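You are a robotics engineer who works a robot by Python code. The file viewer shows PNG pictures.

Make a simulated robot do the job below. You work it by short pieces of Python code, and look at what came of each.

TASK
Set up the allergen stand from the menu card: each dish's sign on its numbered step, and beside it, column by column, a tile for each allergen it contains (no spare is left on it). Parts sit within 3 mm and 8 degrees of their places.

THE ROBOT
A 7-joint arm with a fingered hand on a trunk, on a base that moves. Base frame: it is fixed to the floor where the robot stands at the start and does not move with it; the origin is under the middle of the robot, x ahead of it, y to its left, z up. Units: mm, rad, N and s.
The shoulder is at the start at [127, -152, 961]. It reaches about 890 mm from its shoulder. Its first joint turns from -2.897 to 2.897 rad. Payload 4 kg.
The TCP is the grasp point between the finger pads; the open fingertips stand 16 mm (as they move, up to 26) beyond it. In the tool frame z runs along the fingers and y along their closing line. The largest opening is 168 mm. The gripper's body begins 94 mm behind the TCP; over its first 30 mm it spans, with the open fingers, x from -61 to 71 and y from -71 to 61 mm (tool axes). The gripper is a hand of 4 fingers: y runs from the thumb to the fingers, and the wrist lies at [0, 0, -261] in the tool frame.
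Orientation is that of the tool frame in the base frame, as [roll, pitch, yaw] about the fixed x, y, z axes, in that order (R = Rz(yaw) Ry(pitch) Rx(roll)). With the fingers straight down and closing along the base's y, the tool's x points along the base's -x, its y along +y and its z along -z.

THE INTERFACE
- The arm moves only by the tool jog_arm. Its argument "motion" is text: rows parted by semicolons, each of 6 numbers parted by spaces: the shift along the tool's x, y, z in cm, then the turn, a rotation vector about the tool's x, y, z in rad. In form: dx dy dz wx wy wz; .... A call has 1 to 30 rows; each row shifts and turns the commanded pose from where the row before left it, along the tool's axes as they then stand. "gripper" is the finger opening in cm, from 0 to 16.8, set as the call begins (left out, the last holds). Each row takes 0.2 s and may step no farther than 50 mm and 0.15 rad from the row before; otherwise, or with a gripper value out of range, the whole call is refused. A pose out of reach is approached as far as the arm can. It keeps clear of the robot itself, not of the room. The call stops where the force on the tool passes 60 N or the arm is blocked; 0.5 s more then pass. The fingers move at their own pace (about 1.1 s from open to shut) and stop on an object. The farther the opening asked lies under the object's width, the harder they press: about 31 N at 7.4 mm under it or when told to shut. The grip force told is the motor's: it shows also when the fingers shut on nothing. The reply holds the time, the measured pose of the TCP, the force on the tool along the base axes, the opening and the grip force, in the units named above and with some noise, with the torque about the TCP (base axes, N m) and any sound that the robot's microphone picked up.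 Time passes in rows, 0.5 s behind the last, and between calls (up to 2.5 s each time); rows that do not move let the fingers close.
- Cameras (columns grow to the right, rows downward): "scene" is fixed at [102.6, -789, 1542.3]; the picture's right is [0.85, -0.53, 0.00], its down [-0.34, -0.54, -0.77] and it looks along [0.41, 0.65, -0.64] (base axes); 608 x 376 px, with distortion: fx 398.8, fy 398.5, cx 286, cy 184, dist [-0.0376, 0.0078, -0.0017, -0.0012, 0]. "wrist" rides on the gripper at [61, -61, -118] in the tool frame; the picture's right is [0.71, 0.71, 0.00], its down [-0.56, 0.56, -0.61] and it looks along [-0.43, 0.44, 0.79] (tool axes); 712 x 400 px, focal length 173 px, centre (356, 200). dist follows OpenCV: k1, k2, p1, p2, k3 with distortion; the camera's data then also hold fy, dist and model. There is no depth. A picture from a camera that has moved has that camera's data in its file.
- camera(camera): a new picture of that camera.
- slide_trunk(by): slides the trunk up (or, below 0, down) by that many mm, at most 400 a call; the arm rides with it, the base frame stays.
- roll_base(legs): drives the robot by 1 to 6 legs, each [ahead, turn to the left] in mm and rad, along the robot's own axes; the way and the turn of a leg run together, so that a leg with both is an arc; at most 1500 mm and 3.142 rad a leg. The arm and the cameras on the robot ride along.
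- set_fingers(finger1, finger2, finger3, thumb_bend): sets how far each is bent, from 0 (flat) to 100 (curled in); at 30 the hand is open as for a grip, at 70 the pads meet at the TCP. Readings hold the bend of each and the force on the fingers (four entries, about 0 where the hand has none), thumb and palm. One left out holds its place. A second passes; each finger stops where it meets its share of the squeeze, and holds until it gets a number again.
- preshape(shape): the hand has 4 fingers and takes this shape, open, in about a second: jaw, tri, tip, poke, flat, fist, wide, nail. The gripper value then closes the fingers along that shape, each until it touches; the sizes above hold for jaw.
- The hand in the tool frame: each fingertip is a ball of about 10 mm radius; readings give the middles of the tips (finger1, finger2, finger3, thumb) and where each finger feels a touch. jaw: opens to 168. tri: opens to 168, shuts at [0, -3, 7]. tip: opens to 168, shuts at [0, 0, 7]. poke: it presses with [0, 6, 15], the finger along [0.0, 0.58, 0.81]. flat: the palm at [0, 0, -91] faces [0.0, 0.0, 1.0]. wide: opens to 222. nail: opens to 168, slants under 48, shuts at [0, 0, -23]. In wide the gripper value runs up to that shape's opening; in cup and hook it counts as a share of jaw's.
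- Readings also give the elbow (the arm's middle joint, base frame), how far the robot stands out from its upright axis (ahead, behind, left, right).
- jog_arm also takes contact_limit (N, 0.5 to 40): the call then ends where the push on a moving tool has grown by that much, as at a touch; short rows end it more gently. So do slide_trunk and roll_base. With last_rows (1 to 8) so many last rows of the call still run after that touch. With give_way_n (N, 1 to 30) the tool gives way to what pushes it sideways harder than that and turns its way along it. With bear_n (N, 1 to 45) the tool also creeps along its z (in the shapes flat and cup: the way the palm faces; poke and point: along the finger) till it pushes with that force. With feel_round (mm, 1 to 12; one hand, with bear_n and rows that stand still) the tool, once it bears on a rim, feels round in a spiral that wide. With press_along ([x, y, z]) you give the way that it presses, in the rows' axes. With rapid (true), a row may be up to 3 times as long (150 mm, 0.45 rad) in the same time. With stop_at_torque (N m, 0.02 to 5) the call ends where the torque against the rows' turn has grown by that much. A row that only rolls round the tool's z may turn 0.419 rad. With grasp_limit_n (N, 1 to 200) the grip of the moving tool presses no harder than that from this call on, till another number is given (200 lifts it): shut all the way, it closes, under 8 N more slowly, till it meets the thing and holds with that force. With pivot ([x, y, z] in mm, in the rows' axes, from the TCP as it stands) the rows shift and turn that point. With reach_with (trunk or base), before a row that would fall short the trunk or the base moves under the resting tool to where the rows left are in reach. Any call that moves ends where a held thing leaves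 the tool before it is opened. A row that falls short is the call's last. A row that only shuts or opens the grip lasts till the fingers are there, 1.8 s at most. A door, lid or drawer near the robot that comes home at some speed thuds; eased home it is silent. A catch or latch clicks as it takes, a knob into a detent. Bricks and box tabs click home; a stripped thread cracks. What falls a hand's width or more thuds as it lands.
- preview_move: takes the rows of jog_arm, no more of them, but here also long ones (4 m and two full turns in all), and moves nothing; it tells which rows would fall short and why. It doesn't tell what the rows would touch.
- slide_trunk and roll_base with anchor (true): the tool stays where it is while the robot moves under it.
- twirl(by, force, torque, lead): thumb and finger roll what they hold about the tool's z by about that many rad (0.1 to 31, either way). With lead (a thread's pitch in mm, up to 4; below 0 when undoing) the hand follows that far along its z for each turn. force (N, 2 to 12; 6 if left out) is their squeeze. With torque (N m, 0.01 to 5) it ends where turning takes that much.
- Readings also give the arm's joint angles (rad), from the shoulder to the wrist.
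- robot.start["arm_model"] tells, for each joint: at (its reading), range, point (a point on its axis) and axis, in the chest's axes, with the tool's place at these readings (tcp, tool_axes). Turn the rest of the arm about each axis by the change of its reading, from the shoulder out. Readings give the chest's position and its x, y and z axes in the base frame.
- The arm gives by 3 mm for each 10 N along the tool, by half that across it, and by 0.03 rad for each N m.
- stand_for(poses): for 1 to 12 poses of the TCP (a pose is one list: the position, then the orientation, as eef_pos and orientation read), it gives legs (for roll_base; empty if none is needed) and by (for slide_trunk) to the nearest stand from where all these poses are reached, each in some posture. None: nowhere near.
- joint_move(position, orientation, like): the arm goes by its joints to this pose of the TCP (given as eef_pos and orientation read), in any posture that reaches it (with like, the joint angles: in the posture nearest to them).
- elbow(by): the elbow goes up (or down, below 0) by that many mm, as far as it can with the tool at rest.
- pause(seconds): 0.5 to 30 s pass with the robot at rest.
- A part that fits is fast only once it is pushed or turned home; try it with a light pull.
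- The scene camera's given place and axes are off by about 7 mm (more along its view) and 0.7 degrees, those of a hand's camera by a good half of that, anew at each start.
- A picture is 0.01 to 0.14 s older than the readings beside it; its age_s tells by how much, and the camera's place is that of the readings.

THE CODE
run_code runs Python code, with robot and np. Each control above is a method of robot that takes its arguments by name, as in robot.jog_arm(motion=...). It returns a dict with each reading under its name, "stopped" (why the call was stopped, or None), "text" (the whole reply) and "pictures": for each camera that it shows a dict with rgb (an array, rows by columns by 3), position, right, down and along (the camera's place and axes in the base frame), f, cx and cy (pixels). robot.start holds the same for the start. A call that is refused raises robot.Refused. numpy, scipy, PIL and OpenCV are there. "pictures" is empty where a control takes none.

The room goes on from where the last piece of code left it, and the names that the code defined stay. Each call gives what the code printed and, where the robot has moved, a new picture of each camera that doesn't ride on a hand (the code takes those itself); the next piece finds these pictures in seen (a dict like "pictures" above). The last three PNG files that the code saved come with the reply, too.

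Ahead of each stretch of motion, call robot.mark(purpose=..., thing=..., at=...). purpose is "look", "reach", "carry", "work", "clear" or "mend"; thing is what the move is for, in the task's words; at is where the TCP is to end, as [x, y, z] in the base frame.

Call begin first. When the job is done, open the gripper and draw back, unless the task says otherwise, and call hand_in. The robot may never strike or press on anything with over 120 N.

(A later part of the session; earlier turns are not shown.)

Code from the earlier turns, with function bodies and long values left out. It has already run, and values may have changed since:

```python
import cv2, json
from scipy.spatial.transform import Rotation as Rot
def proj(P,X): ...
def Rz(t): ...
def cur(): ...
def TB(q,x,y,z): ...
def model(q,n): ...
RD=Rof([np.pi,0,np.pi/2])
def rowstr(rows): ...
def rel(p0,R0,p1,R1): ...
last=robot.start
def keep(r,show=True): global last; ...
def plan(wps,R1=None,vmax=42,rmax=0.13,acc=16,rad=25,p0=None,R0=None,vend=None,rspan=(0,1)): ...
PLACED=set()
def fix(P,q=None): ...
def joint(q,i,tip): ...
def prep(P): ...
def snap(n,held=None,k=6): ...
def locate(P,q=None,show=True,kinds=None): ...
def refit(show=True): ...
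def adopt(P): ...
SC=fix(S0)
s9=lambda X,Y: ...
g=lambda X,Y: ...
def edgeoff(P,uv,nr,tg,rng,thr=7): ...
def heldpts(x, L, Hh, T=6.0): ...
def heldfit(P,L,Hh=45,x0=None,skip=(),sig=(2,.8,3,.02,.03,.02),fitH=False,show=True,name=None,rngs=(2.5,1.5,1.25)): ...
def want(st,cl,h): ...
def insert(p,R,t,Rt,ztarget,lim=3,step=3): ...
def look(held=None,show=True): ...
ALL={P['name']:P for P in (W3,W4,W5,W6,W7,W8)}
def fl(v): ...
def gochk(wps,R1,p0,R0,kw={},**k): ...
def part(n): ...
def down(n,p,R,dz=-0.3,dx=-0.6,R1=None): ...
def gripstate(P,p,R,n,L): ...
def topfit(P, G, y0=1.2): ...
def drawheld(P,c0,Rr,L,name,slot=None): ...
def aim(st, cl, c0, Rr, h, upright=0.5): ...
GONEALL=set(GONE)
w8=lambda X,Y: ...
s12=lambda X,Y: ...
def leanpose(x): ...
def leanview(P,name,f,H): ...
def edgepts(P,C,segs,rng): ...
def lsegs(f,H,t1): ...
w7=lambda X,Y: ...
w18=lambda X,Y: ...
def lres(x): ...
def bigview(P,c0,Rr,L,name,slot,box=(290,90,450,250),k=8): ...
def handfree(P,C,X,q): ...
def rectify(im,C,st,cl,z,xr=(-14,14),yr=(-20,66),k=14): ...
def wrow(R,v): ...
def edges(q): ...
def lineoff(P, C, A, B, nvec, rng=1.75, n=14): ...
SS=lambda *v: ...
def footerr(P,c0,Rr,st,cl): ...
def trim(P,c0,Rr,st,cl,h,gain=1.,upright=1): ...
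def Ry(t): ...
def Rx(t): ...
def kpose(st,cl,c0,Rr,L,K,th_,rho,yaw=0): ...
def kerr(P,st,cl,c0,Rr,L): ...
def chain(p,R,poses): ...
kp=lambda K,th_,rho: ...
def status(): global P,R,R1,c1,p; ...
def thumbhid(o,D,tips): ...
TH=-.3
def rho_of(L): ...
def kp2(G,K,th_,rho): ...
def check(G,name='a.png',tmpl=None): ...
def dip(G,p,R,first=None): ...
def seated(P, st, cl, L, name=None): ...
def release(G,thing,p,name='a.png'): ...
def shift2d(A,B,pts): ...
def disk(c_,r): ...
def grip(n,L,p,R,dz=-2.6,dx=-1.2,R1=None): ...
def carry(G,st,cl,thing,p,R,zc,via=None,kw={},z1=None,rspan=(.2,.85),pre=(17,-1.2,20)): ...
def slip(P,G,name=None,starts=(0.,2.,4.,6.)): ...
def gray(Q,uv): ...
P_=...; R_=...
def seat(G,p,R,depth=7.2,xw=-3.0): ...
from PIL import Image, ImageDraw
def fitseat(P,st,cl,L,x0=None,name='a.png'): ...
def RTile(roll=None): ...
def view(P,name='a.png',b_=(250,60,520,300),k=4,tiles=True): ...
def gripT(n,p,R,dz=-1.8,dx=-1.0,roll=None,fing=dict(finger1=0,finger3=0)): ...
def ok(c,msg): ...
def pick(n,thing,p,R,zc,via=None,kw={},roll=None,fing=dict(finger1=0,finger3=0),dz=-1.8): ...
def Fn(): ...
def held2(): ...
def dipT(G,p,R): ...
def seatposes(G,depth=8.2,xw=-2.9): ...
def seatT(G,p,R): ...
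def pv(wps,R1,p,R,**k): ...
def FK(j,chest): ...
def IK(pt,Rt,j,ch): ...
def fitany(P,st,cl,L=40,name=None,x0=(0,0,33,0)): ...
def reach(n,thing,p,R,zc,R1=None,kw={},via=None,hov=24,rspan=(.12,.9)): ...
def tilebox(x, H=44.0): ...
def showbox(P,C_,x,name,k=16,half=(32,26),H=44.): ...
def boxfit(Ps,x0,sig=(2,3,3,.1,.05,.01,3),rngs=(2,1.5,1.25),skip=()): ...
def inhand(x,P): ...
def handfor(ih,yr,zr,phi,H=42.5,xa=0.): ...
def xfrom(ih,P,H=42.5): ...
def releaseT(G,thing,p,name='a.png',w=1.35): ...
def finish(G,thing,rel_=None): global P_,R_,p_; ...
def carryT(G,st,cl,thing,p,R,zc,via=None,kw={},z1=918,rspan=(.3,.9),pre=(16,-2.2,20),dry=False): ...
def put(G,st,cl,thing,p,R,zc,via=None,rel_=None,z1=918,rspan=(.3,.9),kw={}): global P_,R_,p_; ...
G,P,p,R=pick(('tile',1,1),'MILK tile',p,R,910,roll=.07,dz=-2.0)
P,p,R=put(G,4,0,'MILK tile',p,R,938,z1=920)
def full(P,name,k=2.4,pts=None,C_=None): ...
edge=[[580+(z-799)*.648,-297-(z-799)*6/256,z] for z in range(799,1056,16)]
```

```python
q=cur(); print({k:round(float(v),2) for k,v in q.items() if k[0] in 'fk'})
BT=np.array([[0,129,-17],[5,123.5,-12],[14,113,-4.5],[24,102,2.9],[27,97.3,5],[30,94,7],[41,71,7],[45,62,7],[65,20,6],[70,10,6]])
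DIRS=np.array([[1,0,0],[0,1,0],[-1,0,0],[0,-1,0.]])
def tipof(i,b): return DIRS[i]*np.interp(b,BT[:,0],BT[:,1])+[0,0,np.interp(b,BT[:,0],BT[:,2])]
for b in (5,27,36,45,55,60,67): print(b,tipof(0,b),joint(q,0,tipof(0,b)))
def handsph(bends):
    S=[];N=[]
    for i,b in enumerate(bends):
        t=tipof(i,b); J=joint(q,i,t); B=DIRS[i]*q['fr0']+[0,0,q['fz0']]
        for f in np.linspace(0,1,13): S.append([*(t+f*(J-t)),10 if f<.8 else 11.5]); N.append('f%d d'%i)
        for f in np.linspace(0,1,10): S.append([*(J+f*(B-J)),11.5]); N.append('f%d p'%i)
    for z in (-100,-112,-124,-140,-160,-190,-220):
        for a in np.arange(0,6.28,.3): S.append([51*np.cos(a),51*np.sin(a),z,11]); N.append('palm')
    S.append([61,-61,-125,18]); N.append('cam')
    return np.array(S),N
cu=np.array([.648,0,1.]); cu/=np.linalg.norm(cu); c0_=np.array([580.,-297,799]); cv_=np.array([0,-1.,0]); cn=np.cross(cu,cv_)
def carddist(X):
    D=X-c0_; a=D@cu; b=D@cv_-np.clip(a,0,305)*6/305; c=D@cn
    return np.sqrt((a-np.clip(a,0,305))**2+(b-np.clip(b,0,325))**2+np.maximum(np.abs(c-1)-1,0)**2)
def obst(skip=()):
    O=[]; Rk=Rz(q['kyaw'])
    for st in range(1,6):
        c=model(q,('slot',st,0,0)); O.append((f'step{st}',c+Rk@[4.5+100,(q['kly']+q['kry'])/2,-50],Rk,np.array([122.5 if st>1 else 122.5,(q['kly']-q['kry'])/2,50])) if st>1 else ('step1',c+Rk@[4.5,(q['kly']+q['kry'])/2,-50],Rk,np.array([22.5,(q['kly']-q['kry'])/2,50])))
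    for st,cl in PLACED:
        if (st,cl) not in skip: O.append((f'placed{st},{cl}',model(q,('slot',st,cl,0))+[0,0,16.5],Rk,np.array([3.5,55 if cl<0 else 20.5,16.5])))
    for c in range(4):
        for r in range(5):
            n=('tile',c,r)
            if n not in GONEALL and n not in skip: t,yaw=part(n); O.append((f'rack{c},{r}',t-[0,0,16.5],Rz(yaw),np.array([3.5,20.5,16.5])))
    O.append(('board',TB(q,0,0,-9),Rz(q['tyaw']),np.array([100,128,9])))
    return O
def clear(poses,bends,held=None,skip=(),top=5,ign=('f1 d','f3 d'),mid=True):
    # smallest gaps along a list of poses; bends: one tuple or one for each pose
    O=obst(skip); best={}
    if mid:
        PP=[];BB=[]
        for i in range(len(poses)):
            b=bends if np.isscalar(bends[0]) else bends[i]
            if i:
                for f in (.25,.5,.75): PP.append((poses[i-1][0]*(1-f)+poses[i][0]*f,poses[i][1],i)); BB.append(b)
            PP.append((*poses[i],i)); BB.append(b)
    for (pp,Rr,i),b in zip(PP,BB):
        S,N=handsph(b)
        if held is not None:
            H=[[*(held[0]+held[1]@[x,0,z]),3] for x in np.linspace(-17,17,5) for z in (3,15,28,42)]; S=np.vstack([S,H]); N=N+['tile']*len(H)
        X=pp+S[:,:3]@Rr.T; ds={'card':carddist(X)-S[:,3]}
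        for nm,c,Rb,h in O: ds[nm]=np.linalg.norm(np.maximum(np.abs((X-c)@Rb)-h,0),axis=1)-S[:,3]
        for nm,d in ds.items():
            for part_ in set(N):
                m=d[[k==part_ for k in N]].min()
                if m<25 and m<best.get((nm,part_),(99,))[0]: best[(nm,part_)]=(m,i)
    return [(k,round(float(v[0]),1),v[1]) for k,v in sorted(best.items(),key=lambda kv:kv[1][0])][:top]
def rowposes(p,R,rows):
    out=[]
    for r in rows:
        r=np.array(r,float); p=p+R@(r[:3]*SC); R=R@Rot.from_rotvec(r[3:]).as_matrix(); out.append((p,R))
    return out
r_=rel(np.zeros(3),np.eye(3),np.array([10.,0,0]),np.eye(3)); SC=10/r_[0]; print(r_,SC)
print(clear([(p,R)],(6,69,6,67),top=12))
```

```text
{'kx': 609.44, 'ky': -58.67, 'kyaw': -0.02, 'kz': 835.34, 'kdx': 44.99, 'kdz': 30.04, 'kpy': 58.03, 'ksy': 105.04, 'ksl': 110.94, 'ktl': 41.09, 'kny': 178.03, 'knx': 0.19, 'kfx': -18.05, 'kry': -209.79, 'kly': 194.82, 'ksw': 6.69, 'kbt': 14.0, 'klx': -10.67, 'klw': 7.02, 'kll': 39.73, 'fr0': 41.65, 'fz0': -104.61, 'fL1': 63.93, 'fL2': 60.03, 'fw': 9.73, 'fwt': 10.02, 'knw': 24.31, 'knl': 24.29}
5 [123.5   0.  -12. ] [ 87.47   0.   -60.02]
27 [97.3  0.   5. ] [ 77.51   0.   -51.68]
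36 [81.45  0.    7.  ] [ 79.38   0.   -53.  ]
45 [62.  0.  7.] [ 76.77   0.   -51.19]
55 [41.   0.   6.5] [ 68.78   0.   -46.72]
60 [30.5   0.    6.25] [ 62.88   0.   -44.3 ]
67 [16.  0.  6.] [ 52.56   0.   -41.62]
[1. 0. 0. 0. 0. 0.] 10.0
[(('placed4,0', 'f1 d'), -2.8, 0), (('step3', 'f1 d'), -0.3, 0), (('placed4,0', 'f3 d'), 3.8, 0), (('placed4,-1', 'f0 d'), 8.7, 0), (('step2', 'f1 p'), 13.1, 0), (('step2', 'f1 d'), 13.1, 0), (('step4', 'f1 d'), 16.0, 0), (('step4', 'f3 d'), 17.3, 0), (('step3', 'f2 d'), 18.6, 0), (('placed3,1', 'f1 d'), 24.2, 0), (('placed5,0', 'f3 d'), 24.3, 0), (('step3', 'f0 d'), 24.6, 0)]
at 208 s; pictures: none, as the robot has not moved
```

```python
def seatT(G,p,R):
    keep(robot.jog_arm(motion=rowstr(chain(p,R,seatposes(G,depth=7.3))),contact_limit=3.5)); print(last.get('touch'))
    return check(G,'c.png')
def pathgap(G,st,cl,p,R,zc,bends=None,**k):
    rows=carryT(G,st,cl,'',p,R,zc,dry=True,**k); ps=rowposes(p,R,rows)
    return len(rows),clear(ps[4:-1],bends or tuple(last['bend']),held=(G['c'],G['Rr']),top=6)
G,P,p,R=pick(('tile',1,2),'MILK tile',p,R,938,via=[[590,-140,930]],roll=.07,dz=-1.8)
via=[[600,-125,975],[690,-66,1000]]; n_,gp=pathgap(G,2,0,p,R,997,via=via,z1=920); print(n_,gp)
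ok(all(g[1]>6 or g[0][1]=='tile' and g[0][0] in('step1','step2') for g in gp),'gap')
P,p,R=put(G,2,0,'MILK tile',p,R,997,via=via,z1=920)
```

```text
t 210.8 p [468.1, -381.2, 876.9] o [3.141, -0.07, 1.534] F [-0.8, -0.6, 0.8] w 13.5 gf 0.1 ff [0.1, 0.0, 0.1, 0.0, 0.0, 0.0]   
W100 edges 287 rms 0.41 dt [ 0.25 -0.64 -1.39] dr [3.49 0.9  0.05] TCP [ 467.   -379.86  876.25] rot [ 67.25  -0.92 -37.28]
t 211.9 p [466.9, -377.1, 852.3] o [3.141, -0.07, 1.536] F [-0.1, 0.1, 0.1] w 13.5 gf 0.0 ff [0.0, 0.0, 0.0, 0.0, 0.0, 0.0]   
[4.0, 67.0, 4.0, 67.0] None
t 213.3 p [466.8, -377.3, 852.1] o [-3.14, -0.068, 1.535] F [-0.6, 0.1, -0.5] w 2.7 gf 14.0 ff [0.0, 13.6, 0.0, 0.1, 13.6, 0.0]   
[14.0, 70.0, 14.0, 71.0] [None, [0.0, 4.3, 6.9], None, [-0.4, -2.3, 6.1]]
t 214.2 p [466.8, -377.3, 852.2] o [-3.14, -0.068, 1.535] F [-1.1, 0.5, -1.0] w 102.9 gf 12.5 ff [0.1, 12.9, 0.1, 0.0, 12.8, 0.0]   
[11.0, 70.0, 11.0, 70.0] [[117.5, -0.1, -6.4], [0.3, 11.9, 5.1], [-116.7, -0.6, -5.6], [-0.2, -9.3, 6.2]] [None, [-0.7, 4.4, 5.8], None, [0.8, -1.3, 6.2]]
W101 edges 314 rms 0.44 dt [ 0.8  -2.34 -0.07] dr [ 5.41 -0.71 -0.08] TCP [ 465.1  -376.69  851.7 ] rot [ 65.46  -2.28 -37.44]
in slot: along -0.69 lean 0.74 mm yaw -0.004 top [-1.99  2.03 -1.62] foot [-4.87  1.13 42.27] {'tn': 7, 'tf': 13, 'tl': 3, 'tr': 3, 'vr': 2}
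20 [(('step1', 'tile'), 7.5, 13), (('step2', 'tile'), 10.4, 14), (('placed2,1', 'tile'), 12.9, 12), (('placed2,-1', 'f0 d'), 13.8, 14), (('rack0,2', 'tile'), 16.0, 1), (('rack2,2', 'tile'), 16.7, 0)]
t 218.6 p [740.0, -60.3, 978.3] o [2.826, 0.018, 1.562] F [0.6, -0.1, -0.6] w 103.8 gf 12.6 ff [0.0, 12.4, 0.0, 0.1, 12.4, 0.1]   
[10.0, 70.0, 10.0, 70.0] [None, [-0.8, 3.9, 5.8], None, [0.6, -1.8, 6.1]]
W102 edges 405 rms 0.27 dt [-0.32 -1.6   0.28] dr [ 1.81  0.75 -1.51] TCP [739.08 -59.58 978.22] rot [ -18.97 -315.72   -6.27]
slip [ 0.03  0.01 -0.16] [-0.19 -2.21 -1.7 ] ncc 0.98 top [-1.95  2.04 -1.79] foot [-4.93  1.15 42.1 ]
corner [ 6.06 16.77 10.65] pitch,roll,yaw [-296.24  -83.54   -0.49]
t 219.8 p [730.0, -58.6, 965.4] o [2.819, 0.023, 1.561] F [-0.3, 0.1, 0.4] w 103.8 gf 12.4 ff [0.0, 12.3, 0.0, 0.0, 12.4, 0.0]   
[None, [-0.4, 3.4, 6.1], None, [0.2, -2.1, 5.4]]
W103 edges 398 rms 0.36 dt [ 1.14 -0.14  0.28] dr [0.95 0.13 0.38] TCP [729.69 -57.95 965.66] rot [ -22.93 -322.75   -6.08]
slip [ 0.01  0.01 -0.  ] [-2.96 -0.69 -0.  ] ncc 0.99 top [-1.94  2.03 -1.8 ] foot [-4.94  1.27 42.09]
corner [-2.94 18.   -1.86] pitch,roll,yaw [-306.37  -87.92   -1.88]
t 221.5 p [742.9, -60.4, 960.0] o [3.118, -0.064, 1.546] F [-0.5, 0.5, -0.1] w 103.8 gf 12.4 ff [0.0, 12.3, 0.1, 0.0, 12.4, 0.1]   
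[None, [0.2, 4.3, 5.2], None, [-0.4, -1.6, 5.5]]
W104 edges 485 rms 0.33 dt [-0.57  1.26 -1.36] dr [ 0.74  0.42 -1.13] TCP [742.11 -59.67 960.27] rot [ 65.18 -23.3  -24.52]
slip [0.01 0.01 0.13] [-2.33 -1.3  -0.13] ncc 0.98 top [-1.93  2.03 -1.67] foot [-4.96  1.24 42.22]
corner [-3.2  20.1  -7.69] pitch,roll,yaw [-4.57 -3.61  4.59]
t 222.7 p [742.8, -60.6, 959.9] o [3.116, -0.066, 1.546] F [0.4, -0.7, -0.4] w 13.0 gf 0.0 ff [0.0, 0.0, 0.0, 0.0, 0.0, 0.0]   
[6.0, 67.0, 6.0, 67.0] [[120.9, 0.5, -11.2], [-0.1, 15.7, 6.8], [-122.7, -0.2, -11.7], [-0.2, -15.5, 6.9]] None
top: across 0.4 along -0.1 height 32.1 roll -0.001 n 56 rms 0.13
at 223 s; pictures: scene, a.png, c.png, d.png
```

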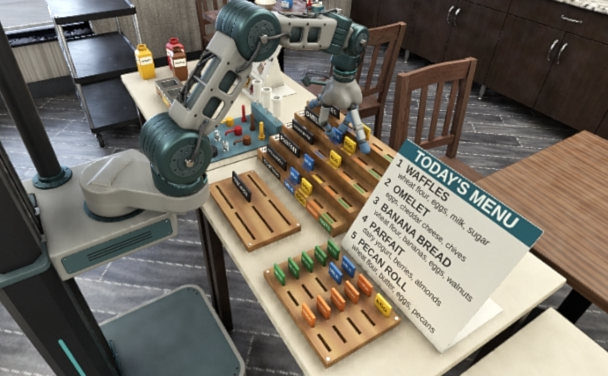

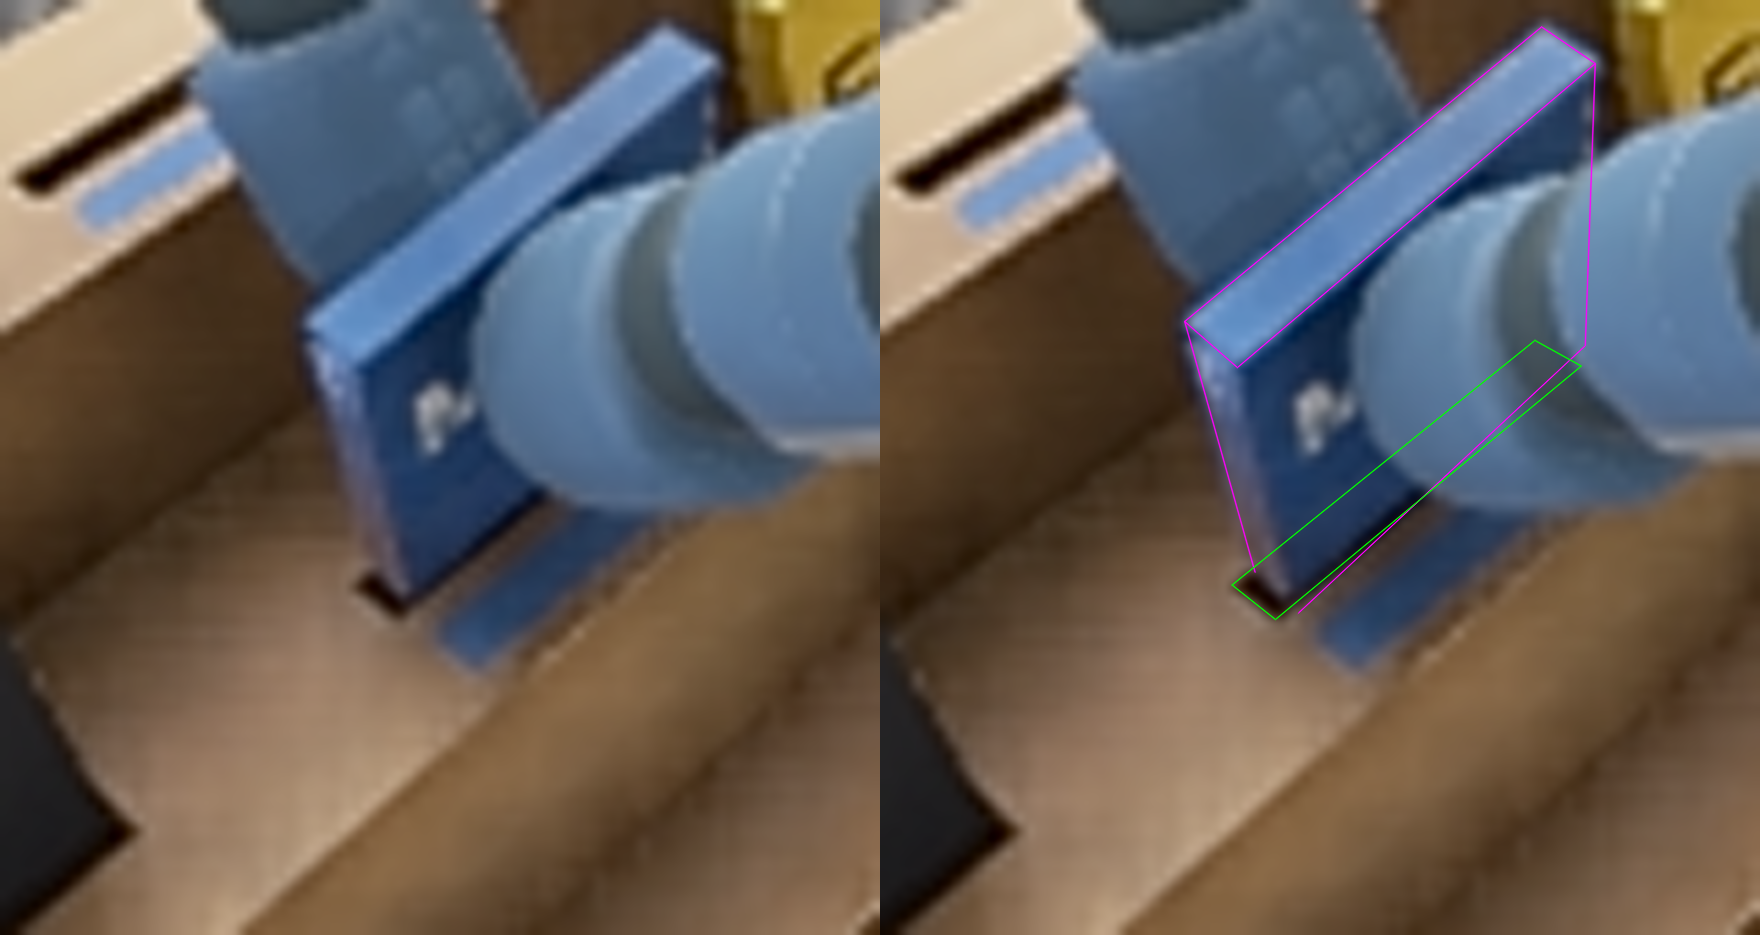

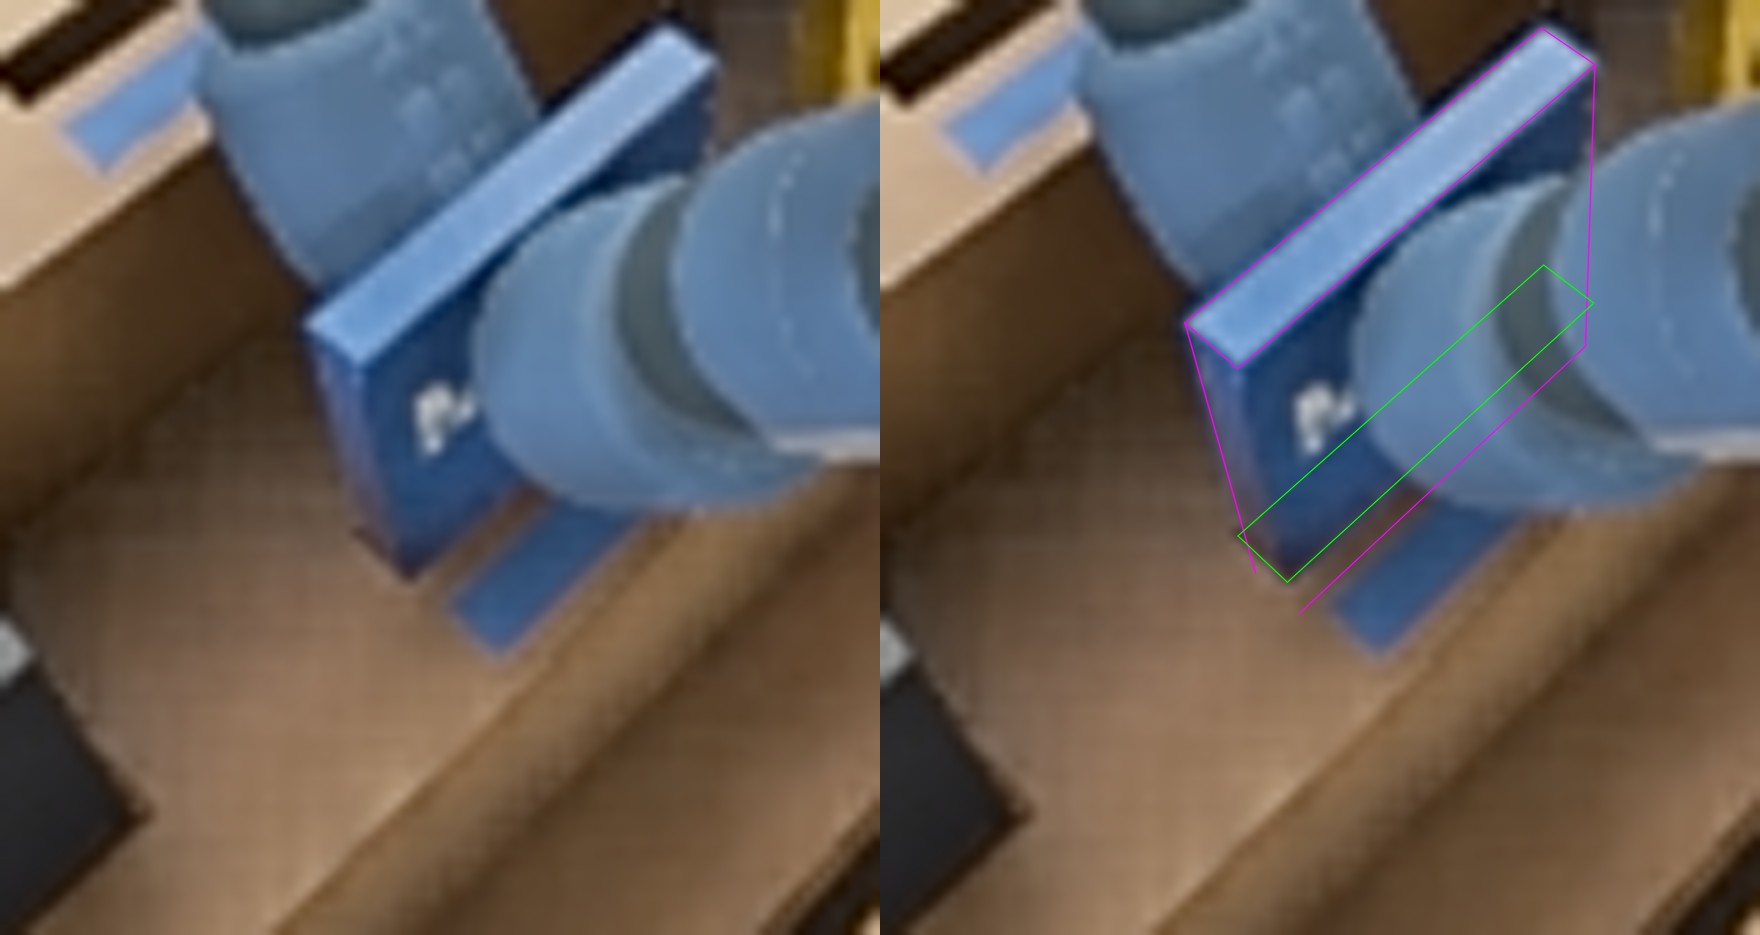

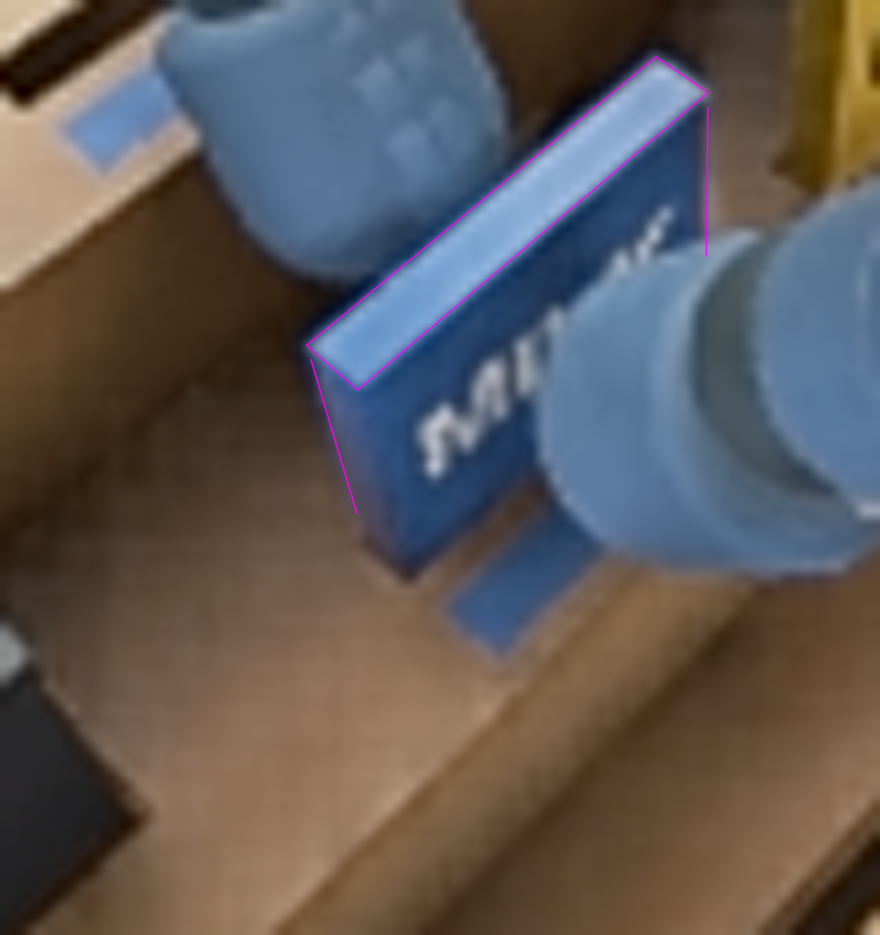

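```python
def reach(n,thing,p,R,zc,R1=None,kw={},via=None,hov=24,rspan=(.12,.9),off=(0,0,0),bends=None):
    t,yaw=part(n); t=t+Rz(yaw)@off
    wps=([[p[0],p[1],zc]] if zc else [])+(via or [])+[[t[0],t[1],t[2]+60],t+[0,0,hov]]
    rows=plan(wps,R1,p0=p,R0=R,rspan=rspan,vmax=45,acc=15); ps=rowposes(p,R,rows)
    gp=clear(ps[1:-1],bends or tuple(last['bend']),top=3); print(gp); ok(not gp or gp[0][1]>5,'gap')
    robot.mark(purpose='reach',thing=thing,at=fl(t))
    gochk(wps,R1,p,R,kw=kw,rspan=rspan,vmax=45,acc=15)
    return look()
G,P,p,R=pick(('tile',1,3),'MILK tile',p,R,998,via=[[615,-130,968]],roll=.07,dz=-1.8)
via=[[612,-120,995],[730,-66,1030]]; n_,gp=pathgap(G,1,0,p,R,1027,via=via,z1=920); print(n_,gp)
ok(all(g[1]>6 for g in gp),'gap')
P,p,R=put(G,1,0,'MILK tile',p,R,1027,via=via,z1=920)
```

```text
[(('placed2,0', 'f1 d'), 16.9, 1), (('rack1,3', 'f1 d'), 18.1, 11), (('rack1,3', 'f3 d'), 18.1, 11)]
t 225.9 p [503.1, -379.1, 875.9] o [3.141, -0.068, 1.532] F [-0.7, 1.4, -0.5] w 13.1 gf 0.1 ff [0.0, 0.1, 0.0, 0.1, 0.0, 0.0]   
W106 edges 354 rms 0.42 dt [ 0.35 -0.99  0.04] dr [1.66 1.94 0.27] TCP [ 502.33 -378.59  875.99] rot [ 65.98  -5.2  -40.23]
t 226.9 p [503.0, -379.2, 852.8] o [-3.136, -0.072, 1.529] F [-0.3, -0.3, 0.2] w 13.1 gf 0.0 ff [0.0, 0.0, 0.1, 0.0, 0.1, 0.0]   
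[5.0, 67.0, 5.0, 67.0] None
t 228.3 p [503.1, -379.1, 853.0] o [-3.138, -0.072, 1.529] F [0.0, 0.0, -1.1] w 4.4 gf 14.0 ff [0.0, 12.4, 0.0, 0.1, 12.2, 0.0]   
[14.0, 70.0, 14.0, 69.0] [None, [-0.7, 3.5, 6.2], None, [-0.1, -3.1, 4.7]]
t 229.2 p [503.0, -379.2, 853.0] o [-3.138, -0.072, 1.529] F [-0.1, 0.2, -0.6] w 103.0 gf 12.3 ff [0.0, 12.4, 0.0, 0.1, 12.4, 0.0]   
[11.0, 70.0, 11.0, 69.0] [[117.8, 0.2, -6.2], [0.0, 10.1, 6.3], [-116.9, 0.1, -5.5], [-0.9, -9.1, 6.6]] [None, [0.4, 2.9, 6.0], None, [-0.1, -2.9, 6.6]]
W107 edges 367 rms 0.43 dt [ 0.36 -0.47  0.08] dr [5.18 0.79 0.14] TCP [ 501.07 -378.64  852.95] rot [ 69.09   0.9  -40.8 ]
in slot: along -1.61 lean 0.05 mm yaw -0.003 top [-2.42  1.32 -0.43] foot [-5.46  1.37 43.47] {'tn': 6, 'tf': 13, 'tl': 3, 'tr': 3, 'vr': 1}
21 [(('step1', 'tile'), 10.4, 15), (('placed1,1', 'tile'), 13.3, 13), (('placed1,-1', 'f0 d'), 15.5, 15), (('rack2,3', 'tile'), 15.8, 0), (('rack0,3', 'tile'), 16.8, 1)]
t 233.9 p [782.9, -59.7, 1007.7] o [2.842, 0.02, 1.561] F [0.0, 0.3, -0.3] w 103.2 gf 12.2 ff [0.1, 12.1, 0.0, 0.0, 12.0, 0.1]   
[10.0, 70.0, 10.0, 69.0] [None, [0.4, 3.3, 6.2], None, [0.6, -3.7, 6.1]]
W108 edges 385 rms 0.33 dt [-0.34  0.01 -0.96] dr [ 2.1  -0.52 -0.37] TCP [ 782.65  -59.51 1006.82] rot [ -20.26 -298.72   -5.59]
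slip [-0.02 -0.01 -0.32] [ 2.74  1.85 -0.4 ] ncc 0.98 top [-2.45  1.33 -0.75] foot [-5.4   1.26 43.15]
corner [ 4.33 17.37  7.98] pitch,roll,yaw [-297.79  -84.99    1.9 ]
t 235.1 p [776.1, -58.1, 997.8] o [2.838, 0.025, 1.563] F [0.2, 0.1, -0.7] w 103.2 gf 12.1 ff [0.0, 12.0, 0.0, 0.0, 12.0, 0.1]   
[None, [0.1, 3.6, 5.8], None, [0.3, -2.6, 6.1]]
W109 edges 373 rms 0.34 dt [ 1.25 -0.67  0.54] dr [ 2.78 -0.81 -0.86] TCP [774.75 -57.11 997.66] rot [ -24.89 -304.89   -4.73]
slip [-0.01 -0.   -0.01] [-6.32  2.56  0.44] ncc 0.99 top [-2.48  1.29 -0.75] foot [-5.32  1.49 43.16]
corner [-3.13 19.47 -1.07] pitch,roll,yaw [-310.36  -86.89    1.52]
t 236.8 p [789.4, -60.4, 992.3] o [-3.141, -0.064, 1.541] F [-0.4, 0.3, 0.3] w 103.2 gf 12.3 ff [0.0, 12.0, 0.0, 0.0, 11.9, 0.1]   
[None, [0.1, 3.0, 5.9], None, [0.4, -3.5, 5.9]]
W110 edges 431 rms 0.26 dt [-1.34 -0.63 -0.15] dr [ 0.88  0.81 -1.22] TCP [788.89 -60.59 991.74] rot [ 62.89   1.93 -29.01]
slip [0.02 0.01 0.11] [-13.11   0.    -0.21] ncc 0.98 top [-2.43  1.25 -0.63] foot [-5.39  1.76 43.26]
corner [-1.89 19.89 -7.4 ] pitch,roll,yaw [-8.64 -4.4   0.89]
t 238.2 p [789.4, -60.2, 992.3] o [-3.141, -0.063, 1.541] F [0.4, 1.4, -0.9] w 14.5 gf 0.1 ff [0.0, 0.0, 0.1, 0.0, 0.0, 0.1]   
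[6.0, 67.0, 6.0, 67.0] [[123.3, 0.4, -10.2], [0.0, 15.3, 6.0], [-123.1, 0.9, -10.8], [-0.4, -16.3, 5.7]] None
top: across 0.8 along -1.1 height 31.7 roll 0.001 n 55 rms 0.40
at 238 s; pictures: scene, a.png, c.png, d.png
```

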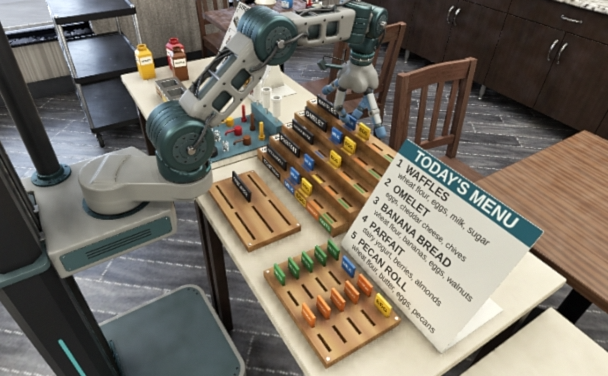

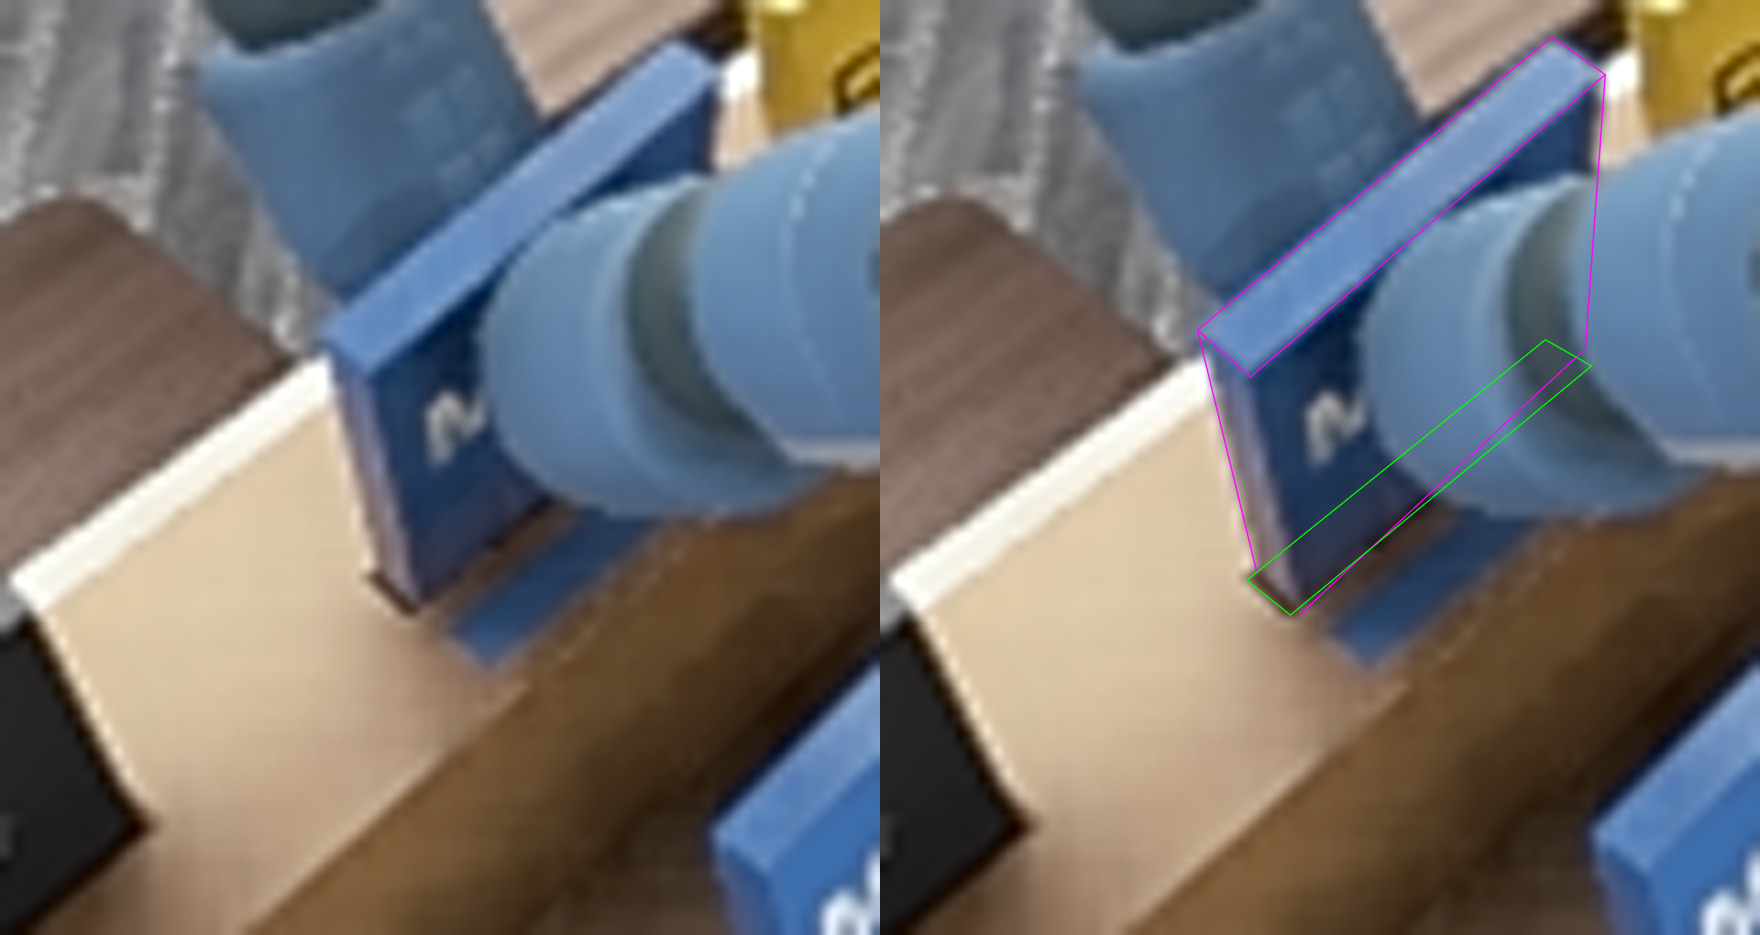

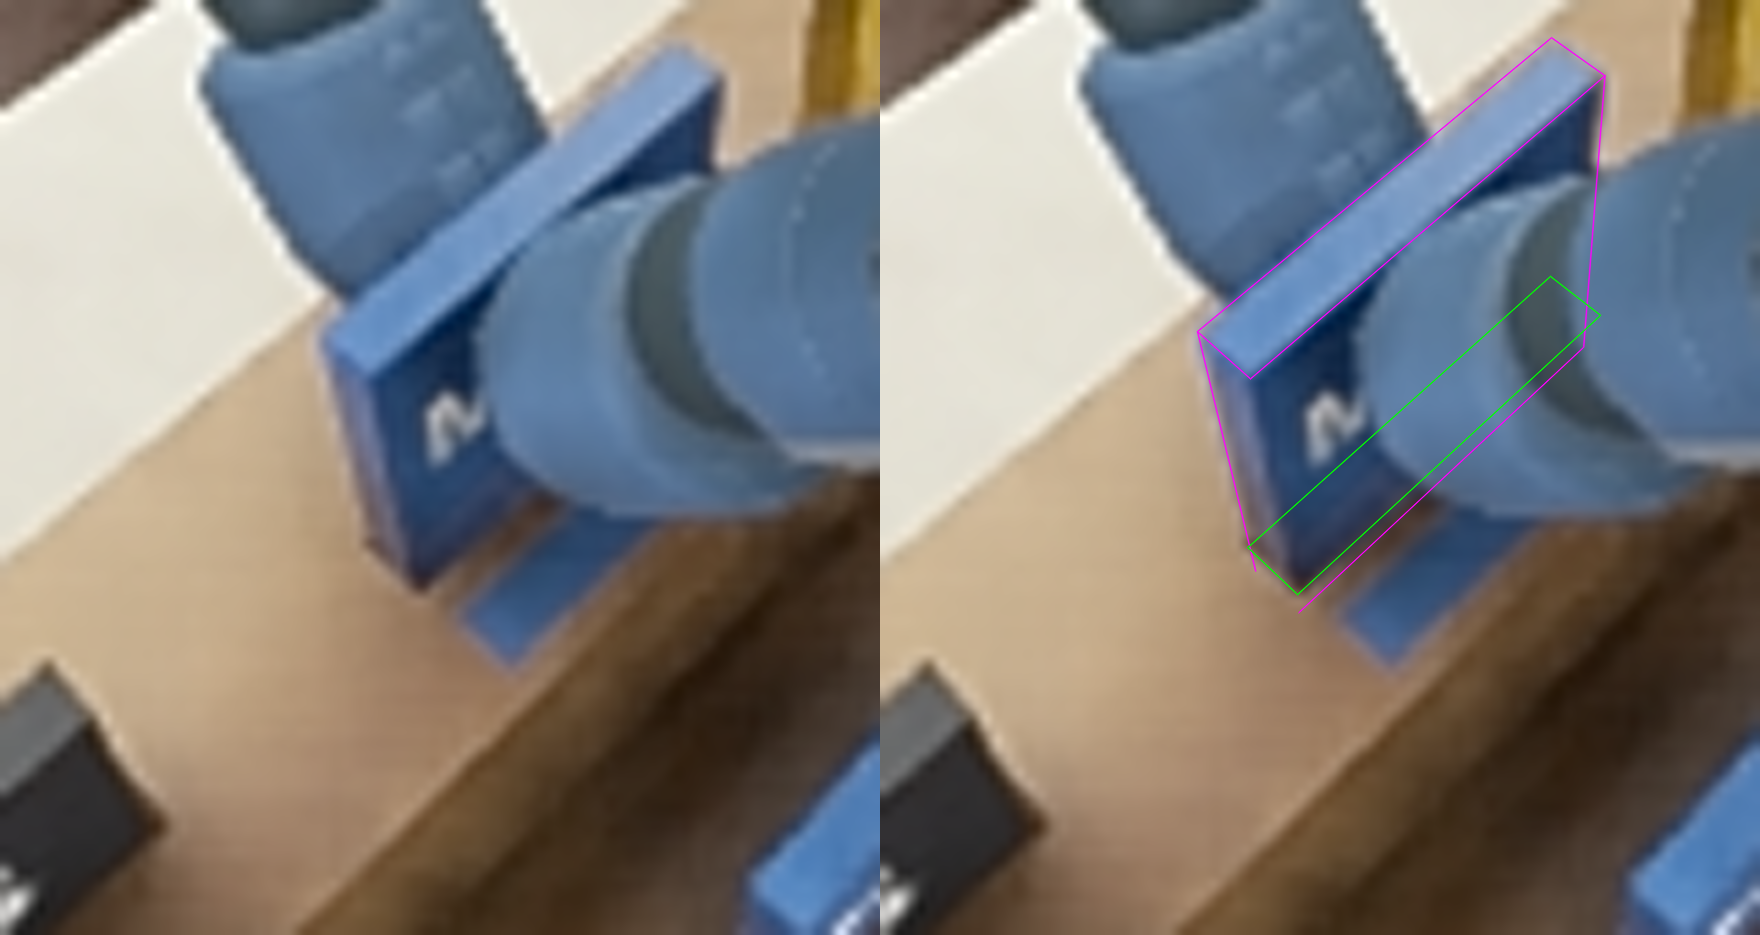

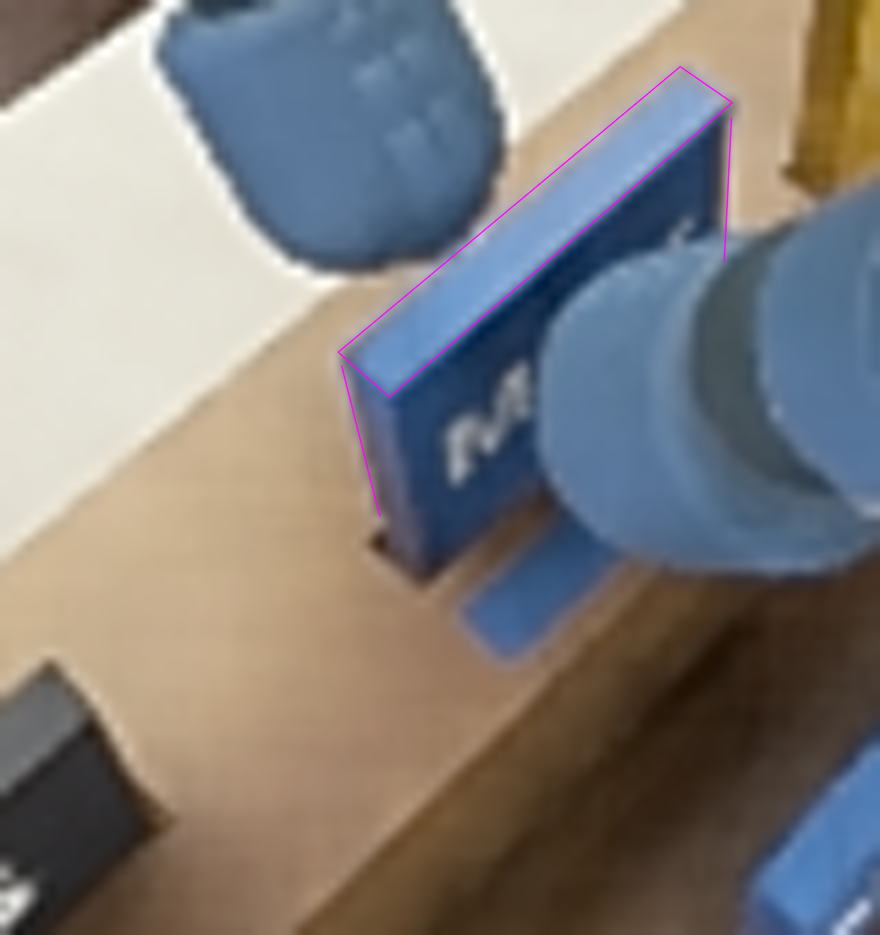

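```python
def synG(roll,yo,st,cl):
    Rr=(Rx(roll)@RD).T@RD; return dict(L=40,st=st,cl=cl,Rr=Rr,c=np.array([0,1,6.])+Rr@[-yo,0,-7.8])
def finalposes(G,pre=(16,-2.2,20)):
    rho=rho_of(40); ps=[kp2(G,pre,TH,rho),kp2(G,(4.5,-2.2,7.5),TH,rho),kp2(G,(-3.2,-1.3,-1.9),TH,rho)]+seatposes(G,depth=8)
    return ps+[(ps[-1][0]+[0,0,z],ps[-1][1]) for z in (12,24)]
def selfgap(G,b):
    S,N=handsph(b); out=[]
    for nm in ('f0 d','f2 d'):
        m=np.array([k==nm for k in N]); X=(S[m,:3]-G['c'])@G['Rr']-[0,0,22]
        out.append(round(float((np.linalg.norm(np.maximum(np.abs(X)-[20,3,22],0),axis=1)-S[m,3]).min()),1))
    return out
def rep(st,cl,roll,yo,b1,b3,top=4):
    G_=synG(roll,yo,st,cl); b=(b1,70,b3,70); r=clear(finalposes(G_),b,top=40,mid=False)
    r=[g for g in r if not(g[0][1] in('f1 d','f3 d','f1 p','f3 p') and g[0][0]!='card')]
    print(st,cl,'roll',roll,'off',yo,'bends',b1,b3,'tile gap',selfgap(G_,b),r[:top])
for st in (5,4,3):
    for roll,yo,b1,b3 in ((0,0,4,27),(0,8,4,50),(-.1,0,45,45),(-.2,0,50,54),(-.2,8,50,52),(-.3,8,54,54),(-.3,10,56,54),(-.35,10,57,55),(-.25,11,55,52)):
        rep(st,3,roll,yo,b1,b3)
```

```text
Traceback (most recent call last):
  File "code116", line 18, in <module>
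    rep(st,3,roll,yo,b1,b3)
    ~~~^^^^^^^^^^^^^^^^^^^^
  File "code116", line 13, in rep
    G_=synG(roll,yo,st,cl); b=(b1,70,b3,70); r=clear(finalposes(G_),b,top=40,mid=False)
                                               ~~~~~^^^^^^^^^^^^^^^^^^^^^^^^^^^^^^^^^^^
  File "code113", line 42, in clear
    for (pp,Rr,i),b in zip(PP,BB):
                           ^^
UnboundLocalError: cannot access local variable 'PP' where it is not associated with a value
at 238 s; pictures: none, as the robot has not moved
```

```python
def rep(st,cl,roll,yo,b1,b3,top=3):
    G_=synG(roll,yo,st,cl); b=(b1,70,b3,70); r=clear(finalposes(G_),b,top=40)
    r=[g for g in r if not(g[0][1] in('f1 d','f3 d','f1 p','f3 p') and g[0][0]!='card')]
    print(st,cl,'roll',roll,'off',yo,'bends',b1,b3,'tile gap',selfgap(G_,b),r[:top])
for st in (5,4,3):
    for roll,yo,b1,b3 in ((0,0,4,27),(0,8,4,50),(-.1,0,45,45),(-.2,0,50,54),(-.2,8,50,52),(-.3,8,54,54),(-.3,10,56,54),(-.35,10,57,55),(-.25,11,55,52)):
        rep(st,3,roll,yo,b1,b3)
```

```text
5 3 roll 0 off 0 bends 4 27 tile gap [78.3, 60.8] [(('placed5,1', 'f0 d'), 0.3, 5), (('card', 'f2 d'), 6.9, 8), (('placed5,0', 'f0 d'), 16.7, 4)]
5 3 roll 0 off 8 bends 4 50 tile gap [84.7, 13.5] [(('placed5,1', 'f0 d'), -0.3, 5), (('placed5,0', 'f0 d'), 9.3, 5), (('card', 'f2 d'), 16.6, 8)]
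5 3 roll -0.1 off 0 bends 45 45 tile gap [31.6, 31.8] [(('card', 'f2 d'), 8.9, 8), (('step5', 'f0 d'), 11.0, 8), (('step4', 'f0 d'), 12.8, 0)]
5 3 roll -0.2 off 0 bends 50 54 tile gap [20.3, 12.4] [(('step5', 'f0 d'), 7.3, 8), (('step4', 'f0 d'), 10.3, 0), (('placed5,1', 'f0 d'), 15.9, 5)]
5 3 roll -0.2 off 8 bends 50 52 tile gap [28.3, 8.5] [(('step5', 'f0 d'), 7.3, 8), (('placed5,1', 'f0 d'), 9.2, 5), (('step4', 'f0 d'), 9.9, 0)]
5 3 roll -0.3 off 8 bends 54 54 tile gap [19.0, 4.0] [(('step5', 'f0 d'), 5.0, 8), (('placed5,1', 'f0 d'), 7.3, 5), (('step4', 'f0 d'), 8.6, 0)]
5 3 roll -0.3 off 10 bends 56 54 tile gap [17.0, 2.2] [(('step5', 'f0 d'), 6.3, 8), (('placed5,1', 'f0 d'), 7.6, 5), (('step4', 'f0 d'), 9.7, 0)]
5 3 roll -0.35 off 10 bends 57 55 tile gap [14.4, 0.4] [(('placed5,1', 'f0 d'), 4.7, 5), (('step5', 'f0 d'), 5.2, 8), (('placed5,1', 'f0 p'), 8.1, 5)]
5 3 roll -0.25 off 11 bends 55 52 tile gap [20.6, 5.3] [(('step5', 'f0 d'), 7.6, 8), (('placed5,1', 'f0 d'), 9.7, 5), (('step4', 'f0 d'), 10.6, 0)]
4 3 roll 0 off 0 bends 4 27 tile gap [78.3, 60.8] [(('card', 'f2 d'), -10.0, 7), (('card', 'f2 p'), 14.9, 8), (('placed4,0', 'f0 d'), 16.7, 4)]
4 3 roll 0 off 8 bends 4 50 tile gap [84.7, 13.5] [(('card', 'f2 d'), 4.6, 8), (('placed4,0', 'f0 d'), 9.3, 5), (('card', 'f2 p'), 13.3, 8)]
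4 3 roll -0.1 off 0 bends 45 45 tile gap [31.6, 31.8] [(('card', 'f2 d'), -6.9, 8), (('step4', 'f0 d'), 11.0, 8), (('step3', 'f0 d'), 12.8, 0)]
4 3 roll -0.2 off 0 bends 50 54 tile gap [20.3, 12.4] [(('step4', 'f0 d'), 7.3, 8), (('step3', 'f0 d'), 10.3, 0), (('card', 'f2 d'), 10.5, 8)]
4 3 roll -0.2 off 8 bends 50 52 tile gap [28.3, 8.5] [(('step4', 'f0 d'), 7.3, 8), (('step3', 'f0 d'), 9.9, 0), (('card', 'f2 d'), 15.0, 8)]
4 3 roll -0.3 off 8 bends 54 54 tile gap [19.0, 4.0] [(('step4', 'f0 d'), 5.0, 8), (('step3', 'f0 d'), 8.6, 0), (('step3', 'f2 d'), 19.4, 8)]
4 3 roll -0.3 off 10 bends 56 54 tile gap [17.0, 2.2] [(('step4', 'f0 d'), 6.3, 8), (('step3', 'f0 d'), 9.7, 0), (('step3', 'f2 d'), 19.4, 8)]
4 3 roll -0.35 off 10 bends 57 55 tile gap [14.4, 0.4] [(('step4', 'f0 d'), 5.2, 8), (('step3', 'f0 d'), 9.0, 0), (('step3', 'f2 d'), 19.9, 8)]
4 3 roll -0.25 off 11 bends 55 52 tile gap [20.6, 5.3] [(('step4', 'f0 d'), 7.6, 8), (('step3', 'f0 d'), 10.6, 0), (('step3', 'f2 d'), 19.0, 8)]
3 3 roll 0 off 0 bends 4 27 tile gap [78.3, 60.8] [(('card', 'f2 d'), -11.5, 8), (('card', 'f2 p'), -6.5, 8), (('placed3,1', 'f0 d'), 0.3, 5)]
3 3 roll 0 off 8 bends 4 50 tile gap [84.7, 13.5] [(('card', 'f2 d'), -8.8, 8), (('card', 'f2 p'), -8.1, 8), (('placed3,1', 'f0 d'), -0.3, 5)]
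3 3 roll -0.1 off 0 bends 45 45 tile gap [31.6, 31.8] [(('card', 'f2 d'), -10.0, 8), (('card', 'f2 p'), -2.8, 8), (('step3', 'f0 d'), 11.0, 8)]
3 3 roll -0.2 off 0 bends 50 54 tile gap [20.3, 12.4] [(('card', 'f2 d'), 0.1, 8), (('card', 'f2 p'), 1.1, 8), (('step3', 'f0 d'), 7.3, 8)]
3 3 roll -0.2 off 8 bends 50 52 tile gap [28.3, 8.5] [(('card', 'f2 d'), 5.9, 8), (('card', 'f2 p'), 6.4, 8), (('step3', 'f0 d'), 7.3, 8)]
3 3 roll -0.3 off 8 bends 54 54 tile gap [19.0, 4.0] [(('step3', 'f0 d'), 5.0, 8), (('placed3,1', 'f0 d'), 7.3, 5), (('step2', 'f0 d'), 8.6, 0)]
3 3 roll -0.3 off 10 bends 56 54 tile gap [17.0, 2.2] [(('step3', 'f0 d'), 6.3, 8), (('placed3,1', 'f0 d'), 7.6, 5), (('step2', 'f0 d'), 9.7, 0)]
3 3 roll -0.35 off 10 bends 57 55 tile gap [14.4, 0.4] [(('placed3,1', 'f0 d'), 4.7, 5), (('step3', 'f0 d'), 5.2, 8), (('placed3,1', 'f0 p'), 8.1, 5)]
3 3 roll -0.25 off 11 bends 55 52 tile gap [20.6, 5.3] [(('step3', 'f0 d'), 7.6, 8), (('placed3,1', 'f0 d'), 9.7, 5), (('step2', 'f0 d'), 10.6, 0)]
at 238 s; pictures: none, as the robot has not moved
```

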